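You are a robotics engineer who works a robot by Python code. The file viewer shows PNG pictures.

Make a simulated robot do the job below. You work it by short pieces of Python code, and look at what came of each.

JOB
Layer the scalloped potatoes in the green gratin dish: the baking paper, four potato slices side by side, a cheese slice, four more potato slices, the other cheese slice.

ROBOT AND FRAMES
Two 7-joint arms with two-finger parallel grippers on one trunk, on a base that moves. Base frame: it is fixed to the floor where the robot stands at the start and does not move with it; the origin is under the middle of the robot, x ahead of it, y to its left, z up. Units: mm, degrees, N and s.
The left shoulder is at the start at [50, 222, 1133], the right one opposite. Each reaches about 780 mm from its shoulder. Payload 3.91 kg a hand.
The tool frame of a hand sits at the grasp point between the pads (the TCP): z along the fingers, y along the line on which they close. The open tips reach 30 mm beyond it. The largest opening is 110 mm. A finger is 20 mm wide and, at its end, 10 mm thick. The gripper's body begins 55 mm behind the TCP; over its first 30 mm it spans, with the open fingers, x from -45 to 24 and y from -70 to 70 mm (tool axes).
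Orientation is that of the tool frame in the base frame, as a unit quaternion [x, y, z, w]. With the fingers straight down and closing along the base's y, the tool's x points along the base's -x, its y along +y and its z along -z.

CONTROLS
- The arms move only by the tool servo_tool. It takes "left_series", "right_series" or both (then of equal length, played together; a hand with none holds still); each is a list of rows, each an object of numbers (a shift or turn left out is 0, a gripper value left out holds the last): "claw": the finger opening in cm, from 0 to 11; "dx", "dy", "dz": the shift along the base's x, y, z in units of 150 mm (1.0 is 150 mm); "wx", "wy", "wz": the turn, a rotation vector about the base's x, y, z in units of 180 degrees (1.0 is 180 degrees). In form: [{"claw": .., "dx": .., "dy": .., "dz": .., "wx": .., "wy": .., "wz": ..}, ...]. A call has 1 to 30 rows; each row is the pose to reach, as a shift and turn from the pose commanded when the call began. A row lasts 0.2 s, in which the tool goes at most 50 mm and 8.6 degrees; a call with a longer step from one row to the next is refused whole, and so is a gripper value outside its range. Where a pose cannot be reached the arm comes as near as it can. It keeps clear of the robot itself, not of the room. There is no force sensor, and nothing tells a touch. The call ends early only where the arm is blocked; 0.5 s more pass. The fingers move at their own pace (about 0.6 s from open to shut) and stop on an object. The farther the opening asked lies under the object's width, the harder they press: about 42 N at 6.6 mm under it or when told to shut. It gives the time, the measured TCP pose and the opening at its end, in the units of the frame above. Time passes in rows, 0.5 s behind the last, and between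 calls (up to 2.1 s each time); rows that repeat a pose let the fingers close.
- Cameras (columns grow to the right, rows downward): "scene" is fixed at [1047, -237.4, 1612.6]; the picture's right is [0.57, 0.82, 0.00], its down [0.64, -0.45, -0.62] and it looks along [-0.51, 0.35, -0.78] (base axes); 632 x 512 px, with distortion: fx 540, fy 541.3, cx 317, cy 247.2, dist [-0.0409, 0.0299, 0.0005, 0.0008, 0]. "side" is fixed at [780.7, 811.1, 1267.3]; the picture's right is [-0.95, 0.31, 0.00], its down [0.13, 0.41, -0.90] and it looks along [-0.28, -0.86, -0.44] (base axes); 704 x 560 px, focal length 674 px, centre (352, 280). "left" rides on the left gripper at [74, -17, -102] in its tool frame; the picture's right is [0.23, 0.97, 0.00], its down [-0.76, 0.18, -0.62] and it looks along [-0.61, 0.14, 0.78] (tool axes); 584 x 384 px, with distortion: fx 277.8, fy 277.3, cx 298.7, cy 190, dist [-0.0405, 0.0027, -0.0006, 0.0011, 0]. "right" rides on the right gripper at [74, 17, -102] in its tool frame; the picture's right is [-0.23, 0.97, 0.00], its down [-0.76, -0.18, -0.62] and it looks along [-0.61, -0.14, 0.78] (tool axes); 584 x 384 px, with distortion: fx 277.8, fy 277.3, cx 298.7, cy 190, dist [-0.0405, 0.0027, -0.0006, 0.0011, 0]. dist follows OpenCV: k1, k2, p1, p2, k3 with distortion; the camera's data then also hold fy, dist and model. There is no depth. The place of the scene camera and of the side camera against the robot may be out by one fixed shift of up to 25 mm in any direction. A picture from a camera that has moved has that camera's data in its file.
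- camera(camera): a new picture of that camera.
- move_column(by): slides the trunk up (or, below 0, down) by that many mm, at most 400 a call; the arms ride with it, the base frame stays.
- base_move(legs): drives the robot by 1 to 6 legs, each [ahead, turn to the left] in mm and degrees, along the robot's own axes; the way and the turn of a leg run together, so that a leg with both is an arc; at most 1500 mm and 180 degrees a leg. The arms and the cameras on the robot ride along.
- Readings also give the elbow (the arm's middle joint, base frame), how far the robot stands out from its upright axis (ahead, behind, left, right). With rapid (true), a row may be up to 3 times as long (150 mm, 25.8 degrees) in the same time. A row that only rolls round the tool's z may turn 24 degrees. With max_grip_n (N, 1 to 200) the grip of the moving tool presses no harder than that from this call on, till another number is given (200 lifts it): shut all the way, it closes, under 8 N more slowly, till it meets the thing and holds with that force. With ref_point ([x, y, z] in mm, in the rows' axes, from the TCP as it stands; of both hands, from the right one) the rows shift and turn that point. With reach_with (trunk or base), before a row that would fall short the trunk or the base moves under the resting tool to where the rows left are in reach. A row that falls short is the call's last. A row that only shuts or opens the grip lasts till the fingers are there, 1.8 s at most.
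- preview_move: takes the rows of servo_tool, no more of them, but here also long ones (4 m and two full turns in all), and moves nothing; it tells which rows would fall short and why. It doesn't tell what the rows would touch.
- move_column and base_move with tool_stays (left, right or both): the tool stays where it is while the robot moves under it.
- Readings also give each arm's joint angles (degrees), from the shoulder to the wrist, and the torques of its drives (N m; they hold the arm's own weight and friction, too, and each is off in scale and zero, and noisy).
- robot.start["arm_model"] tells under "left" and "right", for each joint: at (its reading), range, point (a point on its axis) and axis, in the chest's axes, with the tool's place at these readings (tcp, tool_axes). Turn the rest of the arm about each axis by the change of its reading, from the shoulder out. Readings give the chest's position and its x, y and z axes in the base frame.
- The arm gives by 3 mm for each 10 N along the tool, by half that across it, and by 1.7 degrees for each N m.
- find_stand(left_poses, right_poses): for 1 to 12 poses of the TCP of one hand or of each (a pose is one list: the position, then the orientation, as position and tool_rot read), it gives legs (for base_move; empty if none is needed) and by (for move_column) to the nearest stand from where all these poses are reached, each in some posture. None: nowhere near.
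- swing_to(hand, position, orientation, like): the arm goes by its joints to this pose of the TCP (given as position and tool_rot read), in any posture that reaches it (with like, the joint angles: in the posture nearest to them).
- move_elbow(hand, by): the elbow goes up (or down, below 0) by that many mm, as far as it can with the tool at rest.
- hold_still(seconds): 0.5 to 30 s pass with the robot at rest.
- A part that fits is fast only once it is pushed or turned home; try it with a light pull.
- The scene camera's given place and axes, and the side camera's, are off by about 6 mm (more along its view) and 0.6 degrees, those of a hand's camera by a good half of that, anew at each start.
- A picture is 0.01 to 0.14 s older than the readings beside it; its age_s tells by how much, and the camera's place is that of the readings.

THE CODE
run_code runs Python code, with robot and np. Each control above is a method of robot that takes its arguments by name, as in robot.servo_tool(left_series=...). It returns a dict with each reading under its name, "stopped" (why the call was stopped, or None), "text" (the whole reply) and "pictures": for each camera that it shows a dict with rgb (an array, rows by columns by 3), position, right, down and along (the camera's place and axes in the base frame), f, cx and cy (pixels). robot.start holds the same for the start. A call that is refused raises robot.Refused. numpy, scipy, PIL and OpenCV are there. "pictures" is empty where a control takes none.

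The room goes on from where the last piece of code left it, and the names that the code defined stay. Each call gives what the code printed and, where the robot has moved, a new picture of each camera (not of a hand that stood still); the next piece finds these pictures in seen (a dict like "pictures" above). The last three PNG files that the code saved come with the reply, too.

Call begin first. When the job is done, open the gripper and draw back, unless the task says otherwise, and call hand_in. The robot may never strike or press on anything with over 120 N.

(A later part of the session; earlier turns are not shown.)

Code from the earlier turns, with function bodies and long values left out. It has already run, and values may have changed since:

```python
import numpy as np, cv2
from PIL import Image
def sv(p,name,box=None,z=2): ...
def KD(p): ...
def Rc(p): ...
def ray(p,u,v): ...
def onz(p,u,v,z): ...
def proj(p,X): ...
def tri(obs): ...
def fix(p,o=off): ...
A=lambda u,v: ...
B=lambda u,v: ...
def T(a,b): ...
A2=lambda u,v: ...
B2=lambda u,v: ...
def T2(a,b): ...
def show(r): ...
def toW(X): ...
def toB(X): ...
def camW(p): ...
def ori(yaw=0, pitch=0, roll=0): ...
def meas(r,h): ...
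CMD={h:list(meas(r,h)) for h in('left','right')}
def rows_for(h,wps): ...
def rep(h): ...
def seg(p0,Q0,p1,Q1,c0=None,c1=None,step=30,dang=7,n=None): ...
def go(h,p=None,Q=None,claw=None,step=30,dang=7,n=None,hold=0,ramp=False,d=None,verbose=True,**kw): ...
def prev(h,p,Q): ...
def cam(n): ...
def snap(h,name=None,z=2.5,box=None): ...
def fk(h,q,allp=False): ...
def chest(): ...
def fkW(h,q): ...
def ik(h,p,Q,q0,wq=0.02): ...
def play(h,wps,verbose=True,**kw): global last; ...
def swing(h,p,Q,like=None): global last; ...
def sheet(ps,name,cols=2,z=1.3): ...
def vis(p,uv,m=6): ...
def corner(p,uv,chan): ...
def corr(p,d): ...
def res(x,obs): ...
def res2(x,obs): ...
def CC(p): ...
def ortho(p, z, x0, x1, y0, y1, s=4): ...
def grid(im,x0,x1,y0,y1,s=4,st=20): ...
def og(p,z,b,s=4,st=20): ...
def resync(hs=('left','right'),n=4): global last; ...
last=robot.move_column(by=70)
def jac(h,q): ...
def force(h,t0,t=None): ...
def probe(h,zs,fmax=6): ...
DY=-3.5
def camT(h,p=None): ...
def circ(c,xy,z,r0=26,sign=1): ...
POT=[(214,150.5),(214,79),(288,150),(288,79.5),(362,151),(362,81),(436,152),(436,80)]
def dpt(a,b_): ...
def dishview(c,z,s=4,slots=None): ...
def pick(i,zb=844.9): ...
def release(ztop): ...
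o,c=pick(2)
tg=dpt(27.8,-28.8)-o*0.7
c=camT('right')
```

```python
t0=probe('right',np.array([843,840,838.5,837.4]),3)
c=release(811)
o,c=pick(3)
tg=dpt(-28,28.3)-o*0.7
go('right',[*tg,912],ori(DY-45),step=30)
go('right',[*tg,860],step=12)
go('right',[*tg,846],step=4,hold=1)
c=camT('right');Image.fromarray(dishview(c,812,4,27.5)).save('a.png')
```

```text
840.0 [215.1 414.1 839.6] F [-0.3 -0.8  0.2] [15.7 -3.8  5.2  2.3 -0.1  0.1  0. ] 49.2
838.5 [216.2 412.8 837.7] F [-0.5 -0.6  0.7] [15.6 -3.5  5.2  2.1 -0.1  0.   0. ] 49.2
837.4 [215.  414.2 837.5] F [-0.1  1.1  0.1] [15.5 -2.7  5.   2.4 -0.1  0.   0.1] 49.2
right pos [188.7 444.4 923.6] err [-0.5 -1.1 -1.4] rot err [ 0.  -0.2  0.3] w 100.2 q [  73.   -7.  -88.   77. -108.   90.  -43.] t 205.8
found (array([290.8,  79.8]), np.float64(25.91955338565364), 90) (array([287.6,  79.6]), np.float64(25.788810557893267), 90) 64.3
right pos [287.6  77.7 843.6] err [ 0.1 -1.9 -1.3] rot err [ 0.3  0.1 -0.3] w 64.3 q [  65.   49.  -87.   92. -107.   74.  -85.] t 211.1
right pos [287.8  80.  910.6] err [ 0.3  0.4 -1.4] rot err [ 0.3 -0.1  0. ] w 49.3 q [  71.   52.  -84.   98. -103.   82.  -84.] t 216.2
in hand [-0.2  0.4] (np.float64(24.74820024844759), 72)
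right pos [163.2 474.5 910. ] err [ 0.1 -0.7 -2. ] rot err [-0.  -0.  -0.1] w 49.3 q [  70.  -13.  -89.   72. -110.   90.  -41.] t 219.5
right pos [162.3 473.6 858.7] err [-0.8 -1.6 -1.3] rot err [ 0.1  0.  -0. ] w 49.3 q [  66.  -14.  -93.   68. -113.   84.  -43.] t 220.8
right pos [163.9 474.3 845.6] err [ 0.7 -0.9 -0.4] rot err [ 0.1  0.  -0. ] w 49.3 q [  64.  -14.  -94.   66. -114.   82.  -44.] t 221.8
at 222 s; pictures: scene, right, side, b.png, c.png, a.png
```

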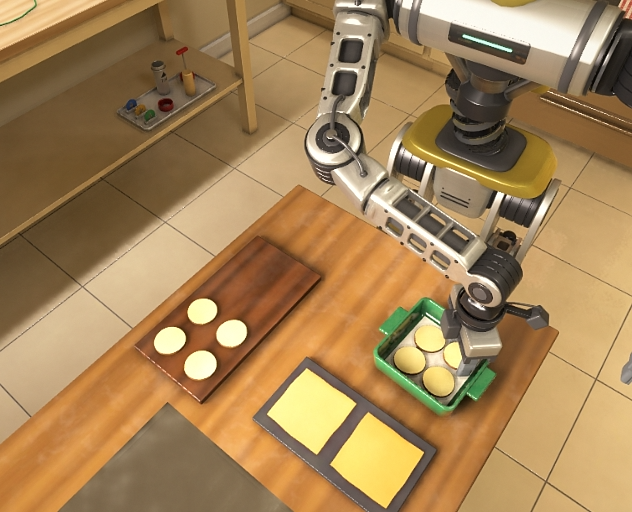

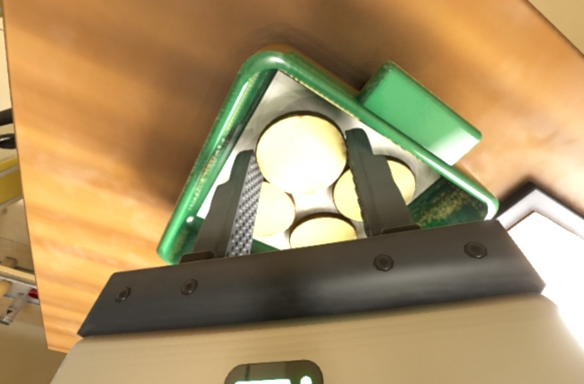

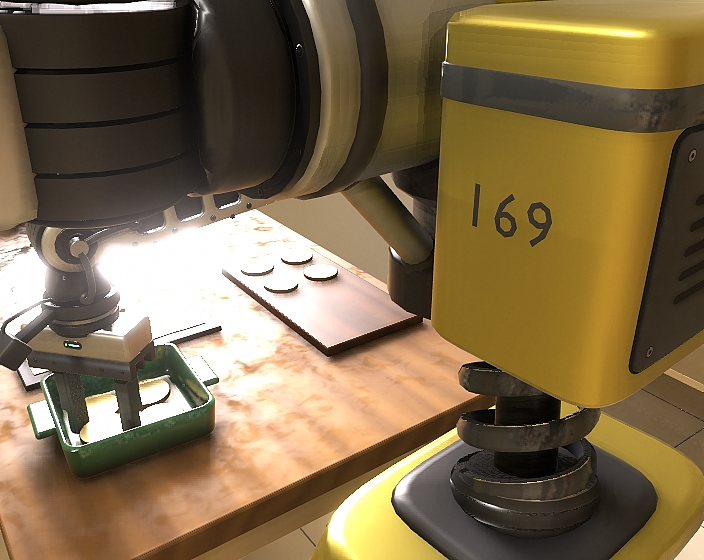

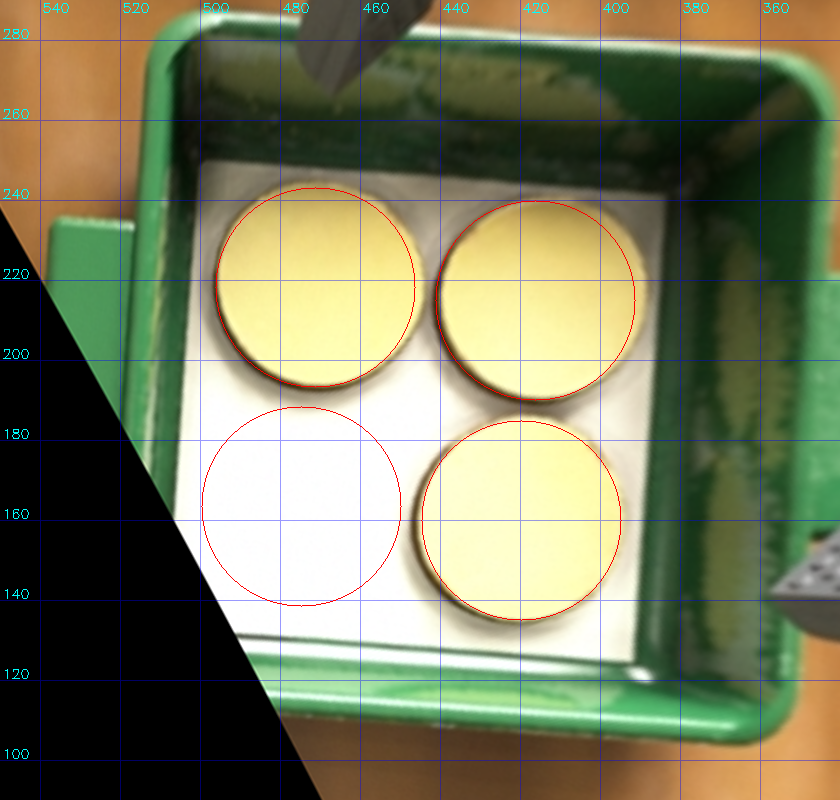

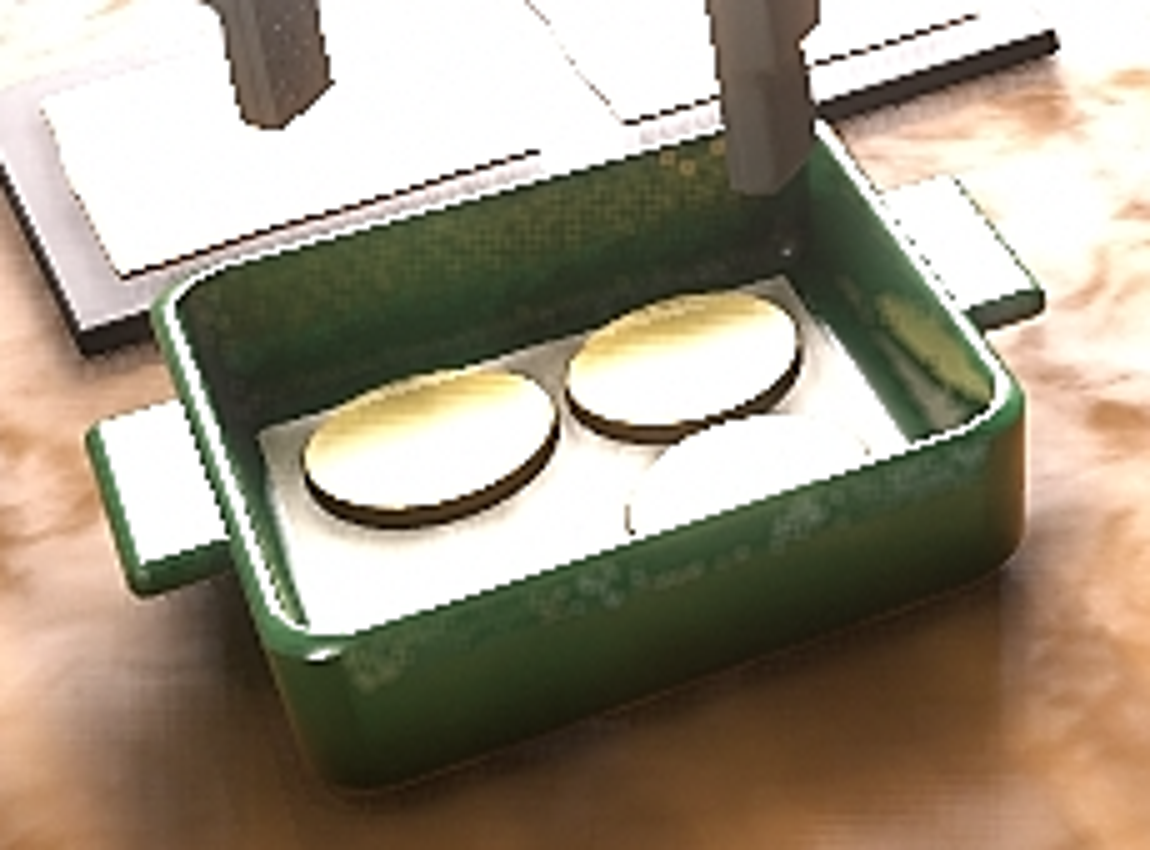

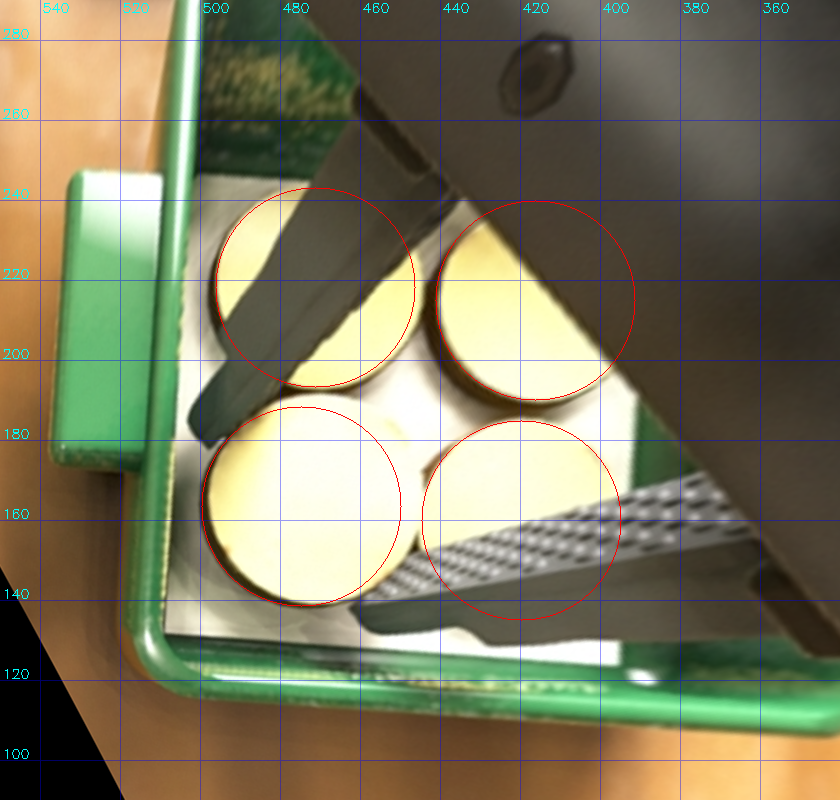

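```python
t0=probe('right',np.array([844,842,840,838.5,837.4]),3)
c=release(811)
go('right',[190,455,915],ori(DY),dang=8)
c=camT('right');Image.fromarray(dishview(c,811,4,27.5)).save('a.png')
```

```text
842.0 [162.9 474.3 840.6] F [ 0.2 -0.6  0.3] [13.9 -5.5  5.   2.3 -0.   0.1  0. ] 49.3
840.0 [163.  474.2 840.1] F [ 0.2 -0.1  0.5] [13.8 -5.1  4.8  2.4 -0.1  0.1  0. ] 49.3
838.5 [162.8 474.5 838.7] F [-0.1 -0.6  0.8] [13.8 -5.2  4.9  2.1 -0.1  0.1  0.1] 49.3
837.4 [163.  474.3 837.6] F [ 0.   2.5 -0.2] [14.  -3.8  4.6  2.4 -0.   0.2  0. ] 49.3
right pos [188.1 444.3 924.9] err [-1.1 -1.2 -0.1] rot err [0.1 0.  0.1] w 99.7 q [  73.   -7.  -88.   77. -108.   90.  -43.] t 228.8
right pos [190.4 454.8 914.3] err [ 0.4 -0.2 -0.7] rot err [-0.2  0.   0. ] w 99.7 q [  74.  -10.  -91.   73. -106.   87.  -89.] t 230.5
at 230 s; pictures: scene, right, side, b.png, c.png, a.png
```

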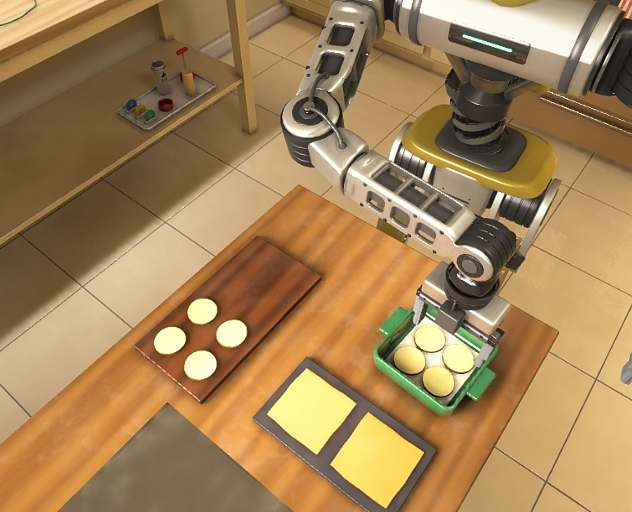

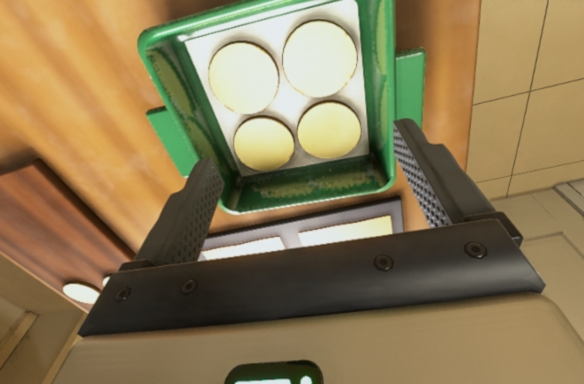

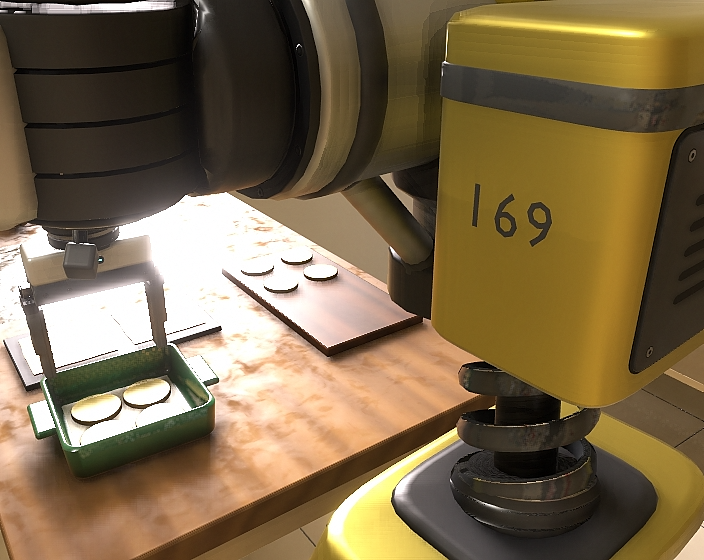

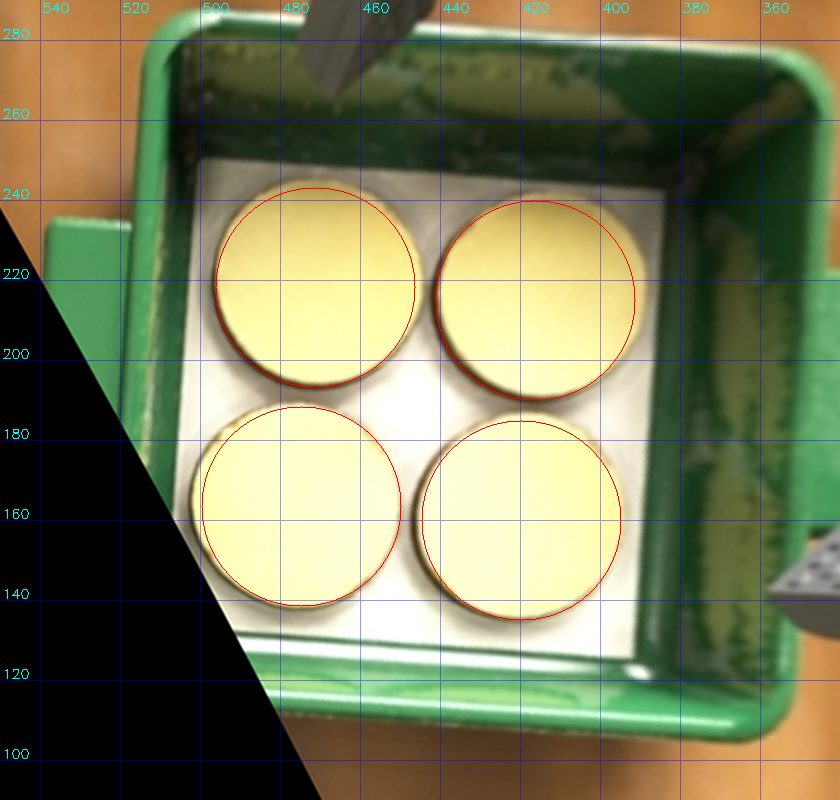

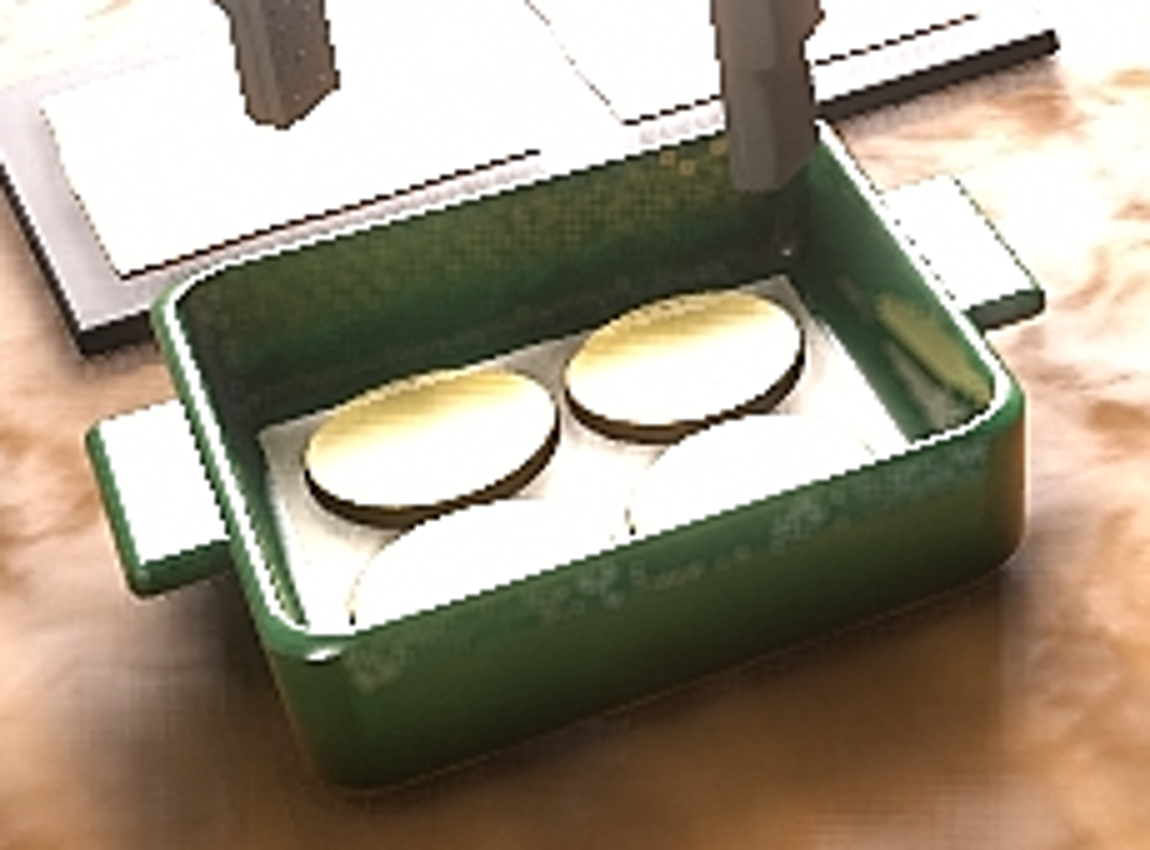

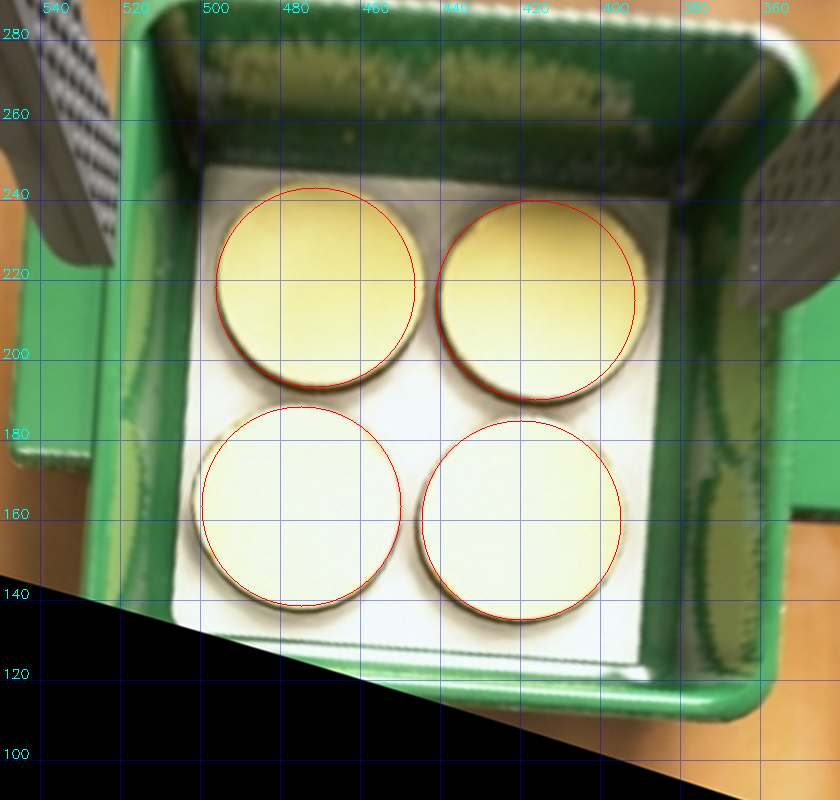

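```python
go('right',[200,400,1000],step=30,verbose=False)
go('right',[260,90,1050],ori(-20),step=40)
last=robot.move_column(by=-70);print(last['stopped']);
for h in('left','right'): CMD[h][0]=CMD[h][0]+[0,0,-70];rep(h)
go('left',[360,470,920],ori(0),claw=110,step=35)
c=camT('left');b2=(310,450,390,530)
Image.fromarray(grid(ortho(c,810,*b2,5),*b2,5,10)).save('a.png')
```

```text
right pos [ 261.8   89.3 1048.2] err [ 1.8 -0.7 -1.8] rot err [0.3 0.  0.2] w 99.7 q [  83.   55.  -76.  108.  -91.  100. -103.] t 233.7
None
left pos [ 189.9  718.9 1001.5] err [-0.1 -1.1  1.5] rot err [-0.2  0.  -0.1] w 110.0 q [  95.   76.  -86.  102.  -87.   98. -148.] t 235.0
right pos [262.   89.  980.3] err [ 2.  -1.   0.3] rot err [ 0.2 -0.1  0.2] w 99.7 q [  83.   55.  -75.  108.  -91.  100. -103.] t 235.0
left pos [360.6 471.2 920.6] err [0.6 1.2 0.6] rot err [-0.1  0.1  0. ] w 110.0 q [  86.   22.  -89.   66.  -93.   88. -141.] t 237.3
at 237 s; pictures: scene, right, left, side, a.png
```

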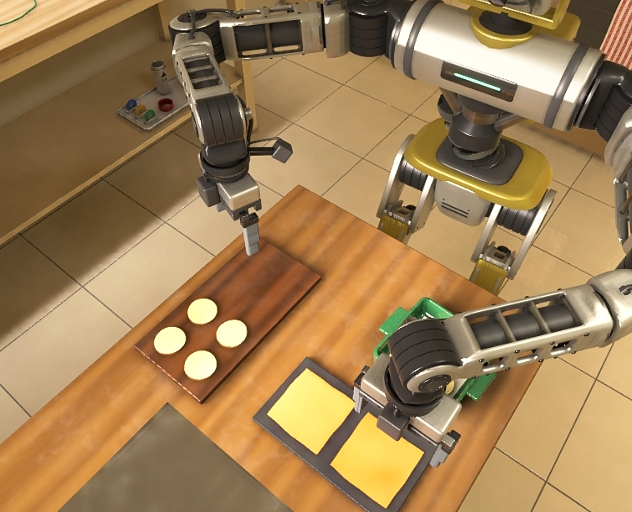

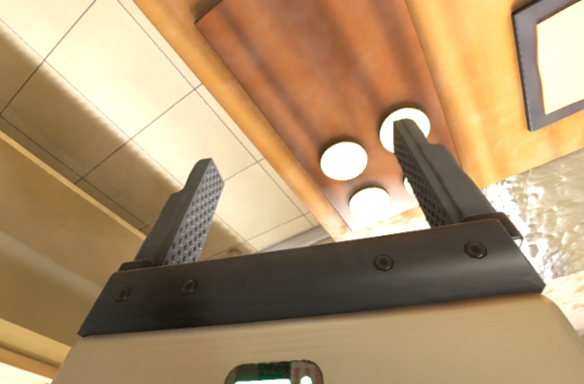

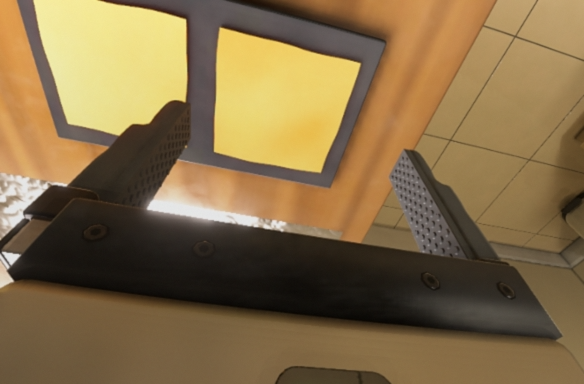

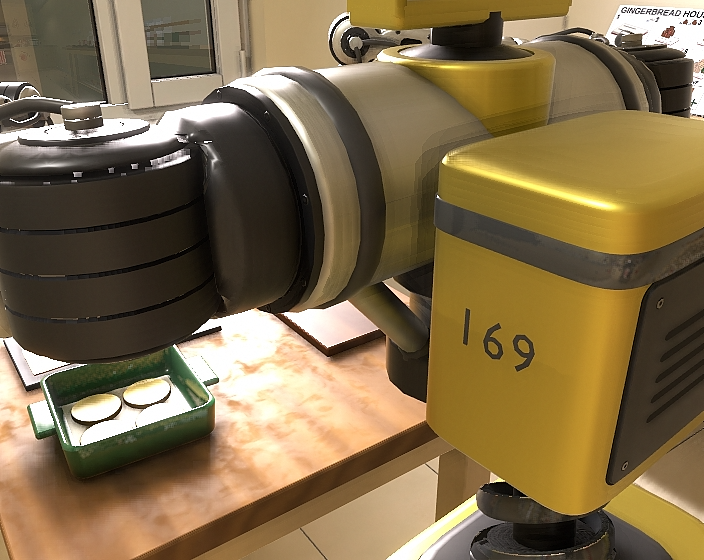

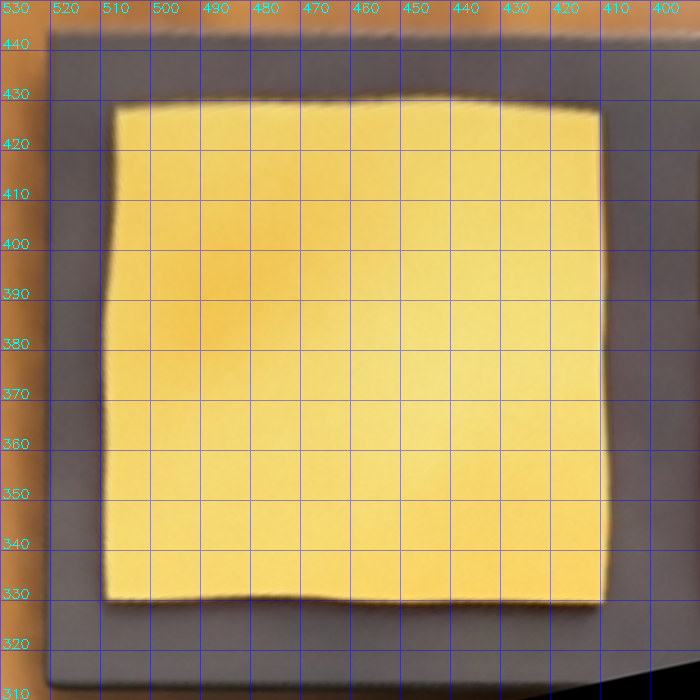

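```python
go('left',[380,458.7,850],step=15)
t0=probe('left',np.arange(844,832,-1.0),3)
go('left',[380,458.7,852],step=5,verbose=False)
go('left',claw=46,hold=4)
t0=probe('left',np.arange(846,832,-.7),3.5)
```

```text
left pos [379.4 460.6 849.5] err [-0.6  1.9 -0.5] rot err [-0.2  0.   0. ] w 110.0 q [  79.   15.  -91.   52.  -96.   80. -147.] t 238.8
843.0 [379.  458.3 844.3] F [ 0.7 -0.9 -0.1] [15.1 -0.1  5.2  0.6 -0.1 -0.1 -0. ] 110.0
842.0 [379.4 459.5 842.9] F [-0.5  0.4  1.1] [14.8 -1.   5.3  0.3 -0.  -0.2 -0.1] 110.0
841.0 [379.5 459.1 841.9] F [-0.4  0.2  1. ] [14.9 -0.9  5.1  0.3 -0.1 -0.2 -0.1] 110.0
840.0 [379.5 459.1 841.8] F [0.2 0.2 0.5] [14.9 -0.8  5.4  0.5  0.  -0.1 -0. ] 110.0
839.0 [380.4 458.6 838.8] F [0.  0.1 0.7] [14.9 -0.7  5.3  0.5 -0.  -0.1 -0. ] 110.0
838.0 [378.8 458.1 838.3] F [-0.4  0.3  0.9] [15.1 -1.   4.9  0.3 -0.  -0.1 -0. ] 110.0
837.0 [378.8 458.1 838.2] F [-1.4  0.8  3.6] [13.9 -1.2  4.7  0.2 -0.1 -0.3 -0.1] 110.0
left pos [380.3 458.8 852.2] err [0.3 0.1 0.2] rot err [-0.3 -0.1  0. ] w 46.2 q [  80.   15.  -91.   53.  -96.   81. -146.] t 245.4
845.3 [380.  459.5 845.9] F [-0.4  0.1 -0.5] [15.3 -1.   5.4  0.4  0.  -0.2 -0.1] 46.2
844.6 [379.4 458.4 844.9] F [ 0.6 -1.1 -0.7] [15.2 -0.1  5.1  0.6 -0.1 -0.2  0. ] 46.2
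843.9 [380.8 459.  844.1] F [-0.5  0.3 -0.2] [15.2 -1.1  5.4  0.3  0.1 -0.1 -0.1] 46.2
843.2 [378.7 458.5 842.7] F [ 0.5 -0.9 -0.3] [14.9 -0.1  5.3  0.6 -0.1 -0.2  0. ] 46.2
842.5 [379.7 458.6 842.3] F [-0.6  0.1  0.5] [15.  -1.1  4.9  0.3 -0.  -0.2 -0.1] 46.2
841.8 [379.6 458.5 842.2] F [ 0.2 -0.2 -0.8] [15.4 -0.9  5.3  0.4  0.  -0.  -0. ] 46.2
841.1 [380.1 459.6 841.8] F [ 1.6 -0.5 -2.5] [15.8 -0.5  5.6  1.   0.1 -0.1  0. ] 46.2
840.4 [379.6 459.3 842.2] F [ 0.5 -0.5 -1.3] [15.7 -0.7  5.   0.8 -0.1 -0.2 -0. ] 46.2
839.7 [379.8 459.3 841.3] F [-0.7  0.2  0.6] [14.9 -1.1  5.2  0.3 -0.  -0.2 -0.1] 46.2
839.0 [380.9 457.9 839.2] F [-2.   1.1  3.2] [13.8 -1.4  5.   0.3 -0.  -0.4 -0.1] 46.2
838.3 [380.9 457.9 839.1] F [-0.7  0.6  3.8] [13.1 -0.9  4.8  0.8 -0.  -0.5 -0.1] 46.2
at 251 s; pictures: scene, left, side
```

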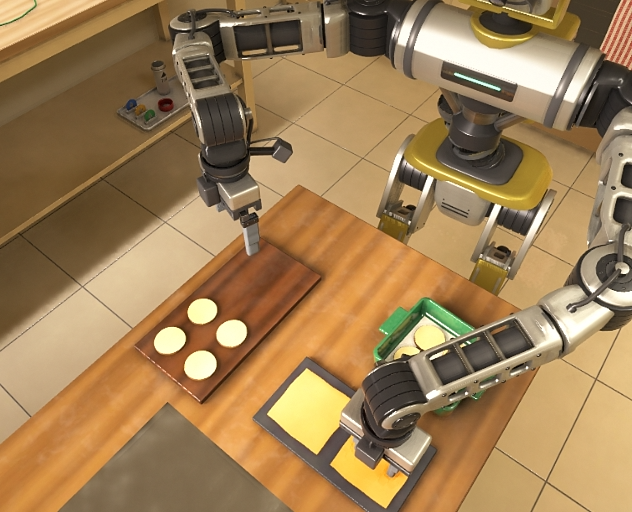

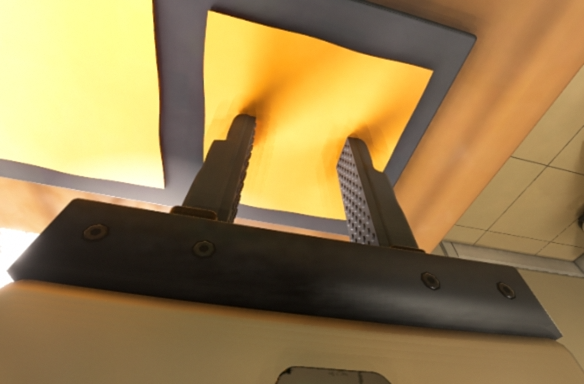

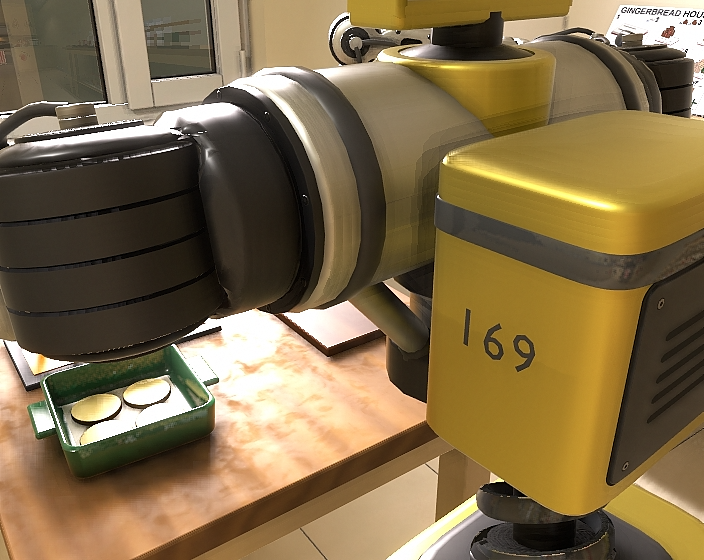

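```python
go('left',claw=30,n=4,ramp=True,hold=1);print(force('left',t0))
c=camT('left');sv(c,'a.png',(150,0,480,250),3.6)
sv(cam('scene'),'b.png',(300,380,460,512),6)
```

```text
left pos [380.7 457.8 839.1] err [ 0.7 -0.9  0.8] rot err [-0.  -0.3  0.3] w 29.1 q [  78.   14.  -91.   51.  -96.   80. -147.] t 253.8
[-0.4  0.5  3. ]
at 254 s; pictures: scene, left, side, a.png, b.png
```

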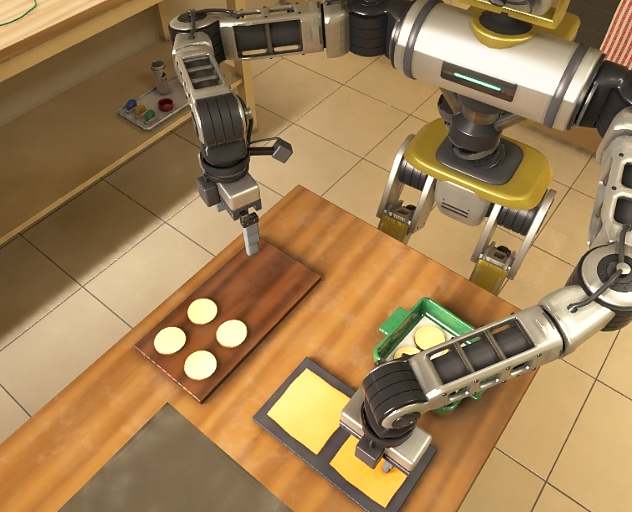

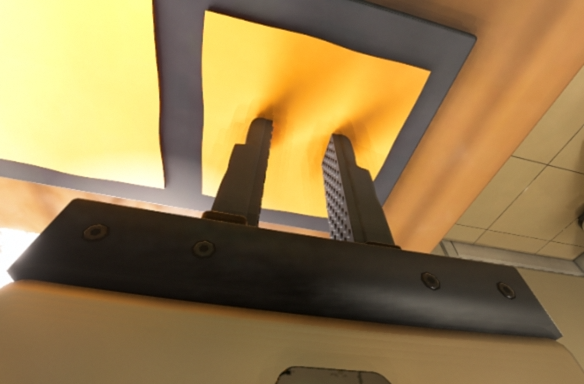

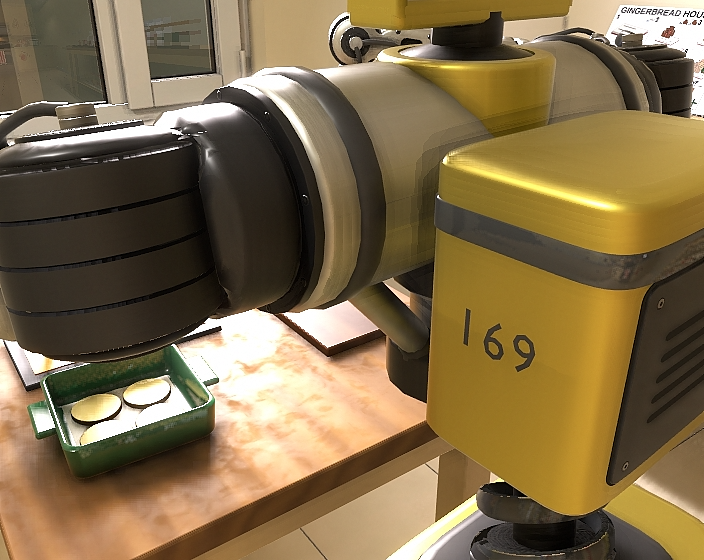

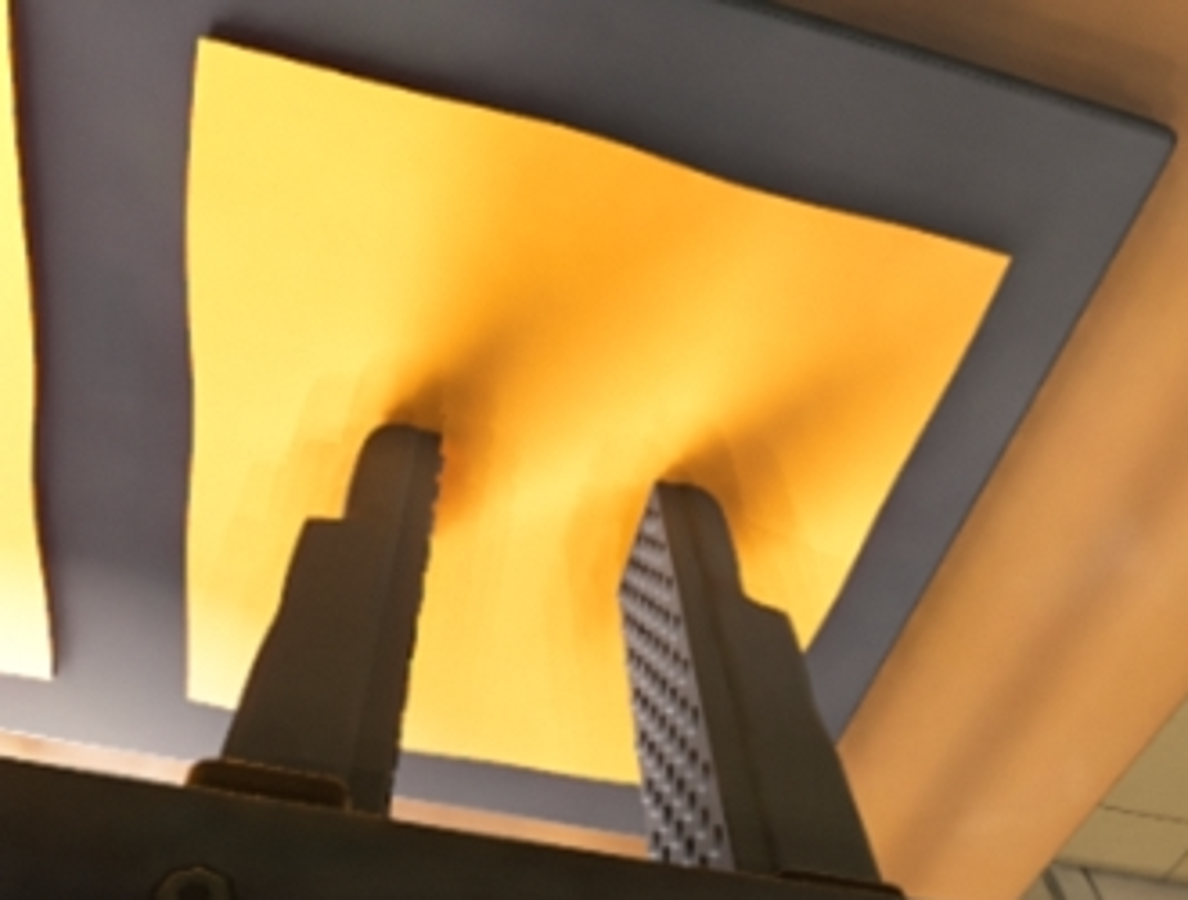

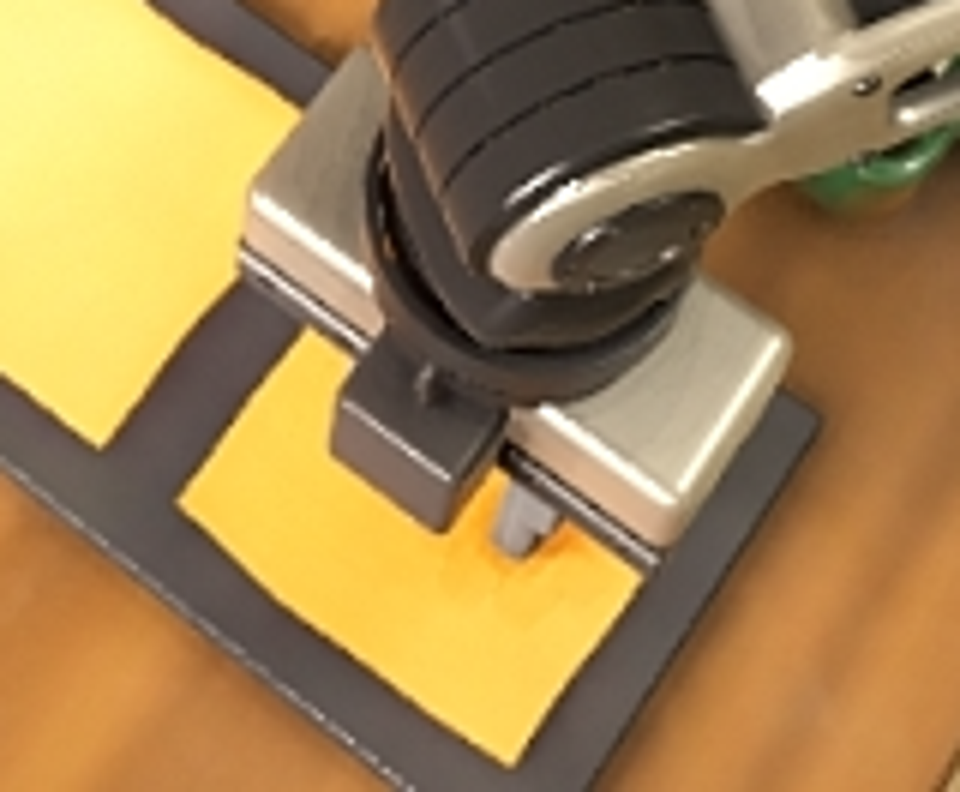

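```python
go('left',[380,458.2,846],step=3,verbose=False)
go('left',claw=54,hold=2,verbose=False)
go('left',[380,458.2,836.6],step=2,hold=1);print(force('left',t0))
go('left',claw=42,n=3,ramp=True,hold=1);print(force('left',t0))
c=camT('left');sv(c,'a.png',(150,0,480,250),3.6)
```

```text
left pos [379.7 458.8 839.5] err [-0.3  0.6  2.9] rot err [ 0.  -0.3  0.2] w 54.2 q [  78.   14.  -91.   51.  -96.   79. -147.] t 257.2
[-1.   0.6  4.1]
left pos [380.2 459.1 839.5] err [0.2 0.9 2.9] rot err [-0.2 -0.1  0.2] w 40.5 q [  78.   14.  -91.   50.  -96.   80. -147.] t 259.3
[0.1 0.7 4.4]
at 259 s; pictures: scene, left, side, a.png
```

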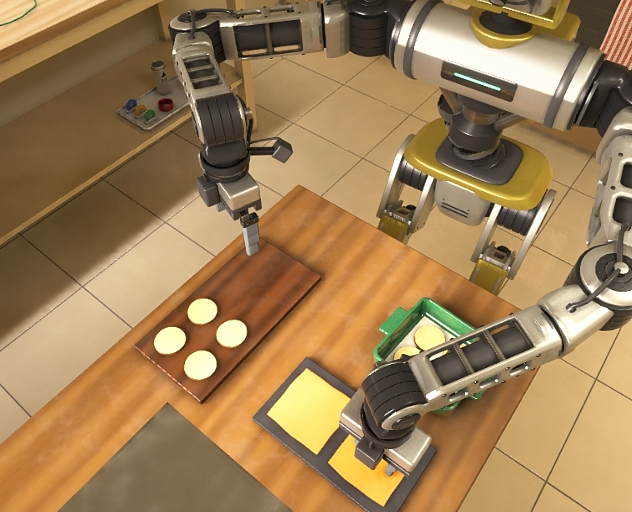

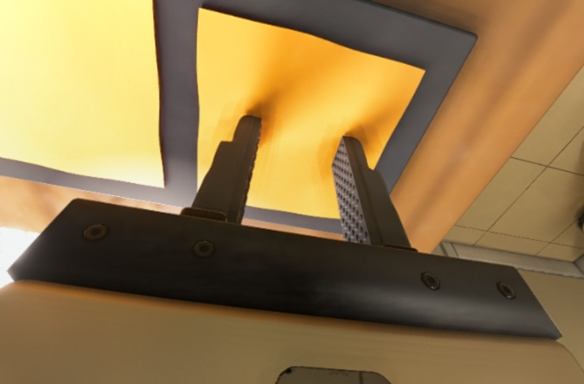

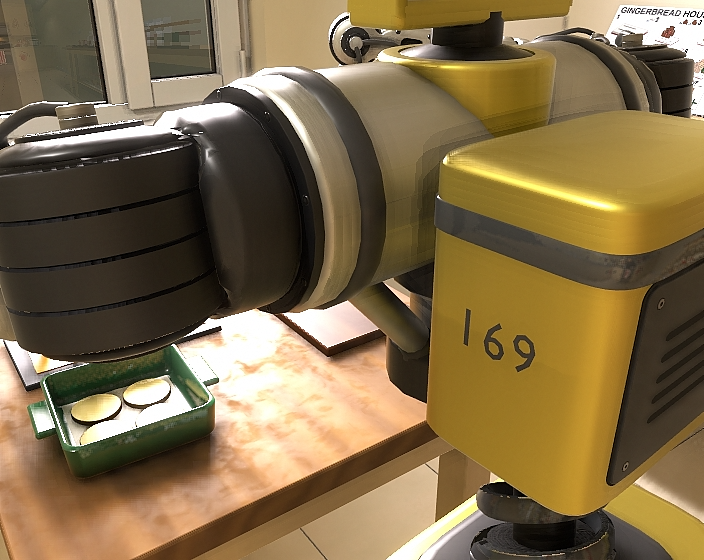

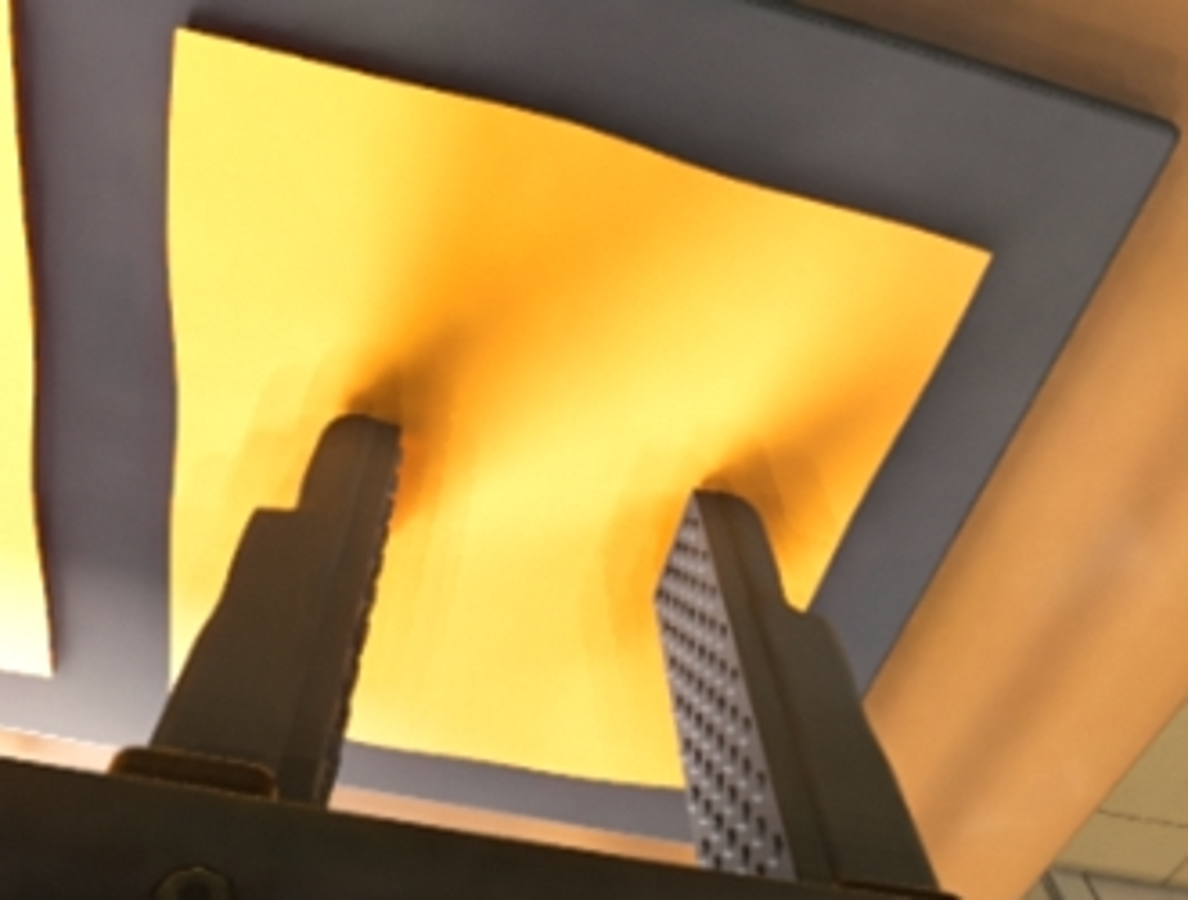

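```python
go('left',[380,458.2,848],step=3,verbose=False)
go('left',[372,456,885],claw=108,step=12,hold=1)
c=camT('left');b2=(310,450,380,530)
Image.fromarray(grid(ortho(c,809.5,*b2,5),*b2,5,10)).save('a.png')
```

```text
left pos [372.4 456.2 886. ] err [0.4 0.2 1. ] rot err [-0.  -0.2  0.1] w 107.8 q [  83.   17.  -90.   59.  -95.   84. -143.] t 261.9
at 262 s; pictures: scene, left, side, a.png
```

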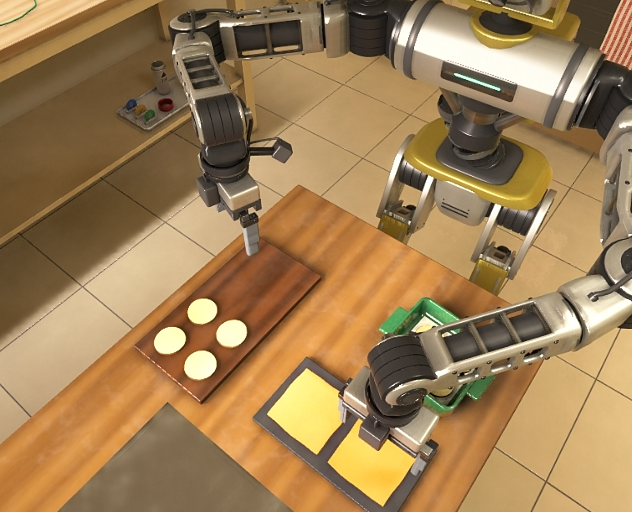

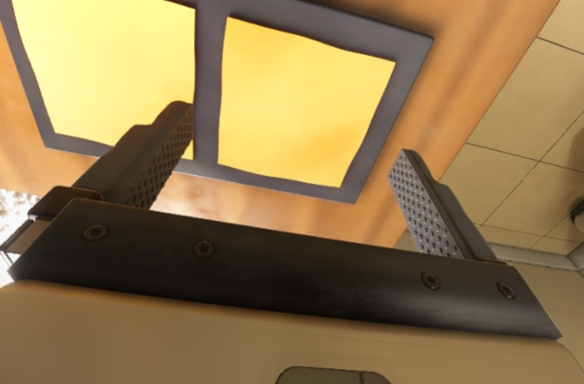

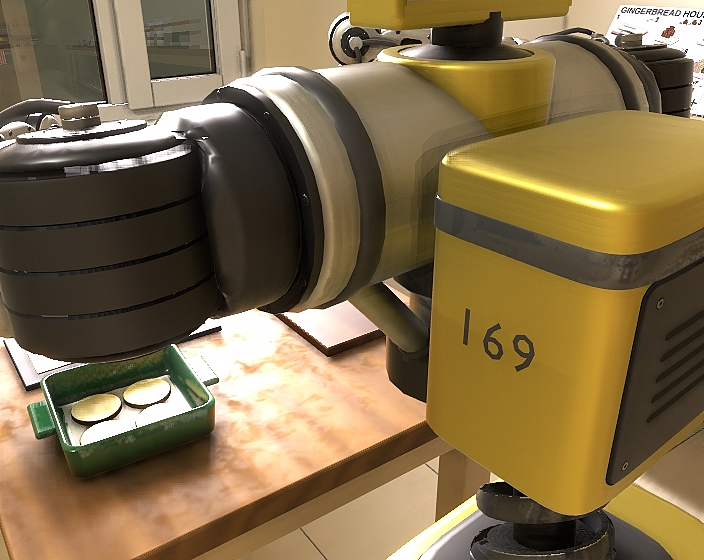

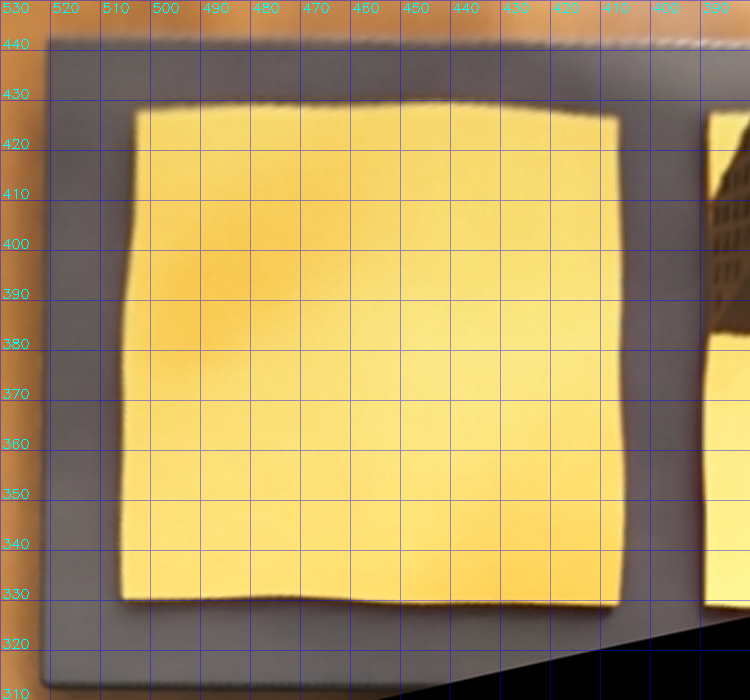

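```python
go('left',[379.5,455.8,850],step=10,verbose=False)
go('left',[379.5,455.8,837.2],step=2.5,hold=1);print(force('left',t0))
c=camT('left');sv(c,'a.png',(130,0,480,250),3.4)
go('left',claw=88,n=5,ramp=True,hold=2,max_grip_n=10);print(force('left',t0))
c=camT('left');sv(c,'b.png',(130,0,480,250),3.4)
sv(cam('scene'),'c.png',(300,380,460,512),6)
```

```text
left pos [378.6 455.  838.6] err [-0.9 -0.8  1.4] rot err [-0.  -0.2  0.1] w 107.8 q [  78.   14.  -91.   52.  -96.   79. -146.] t 264.7
[-0.6  0.2  1.1]
left pos [379.  455.2 838.5] err [-0.5 -0.6  1.3] rot err [ 0.  -0.   0.2] w 87.9 q [  78.   14.  -92.   51.  -96.   79. -146.] t 267.5
[1.  0.1 1.6]
at 268 s; pictures: scene, left, side, a.png, b.png, c.png
```

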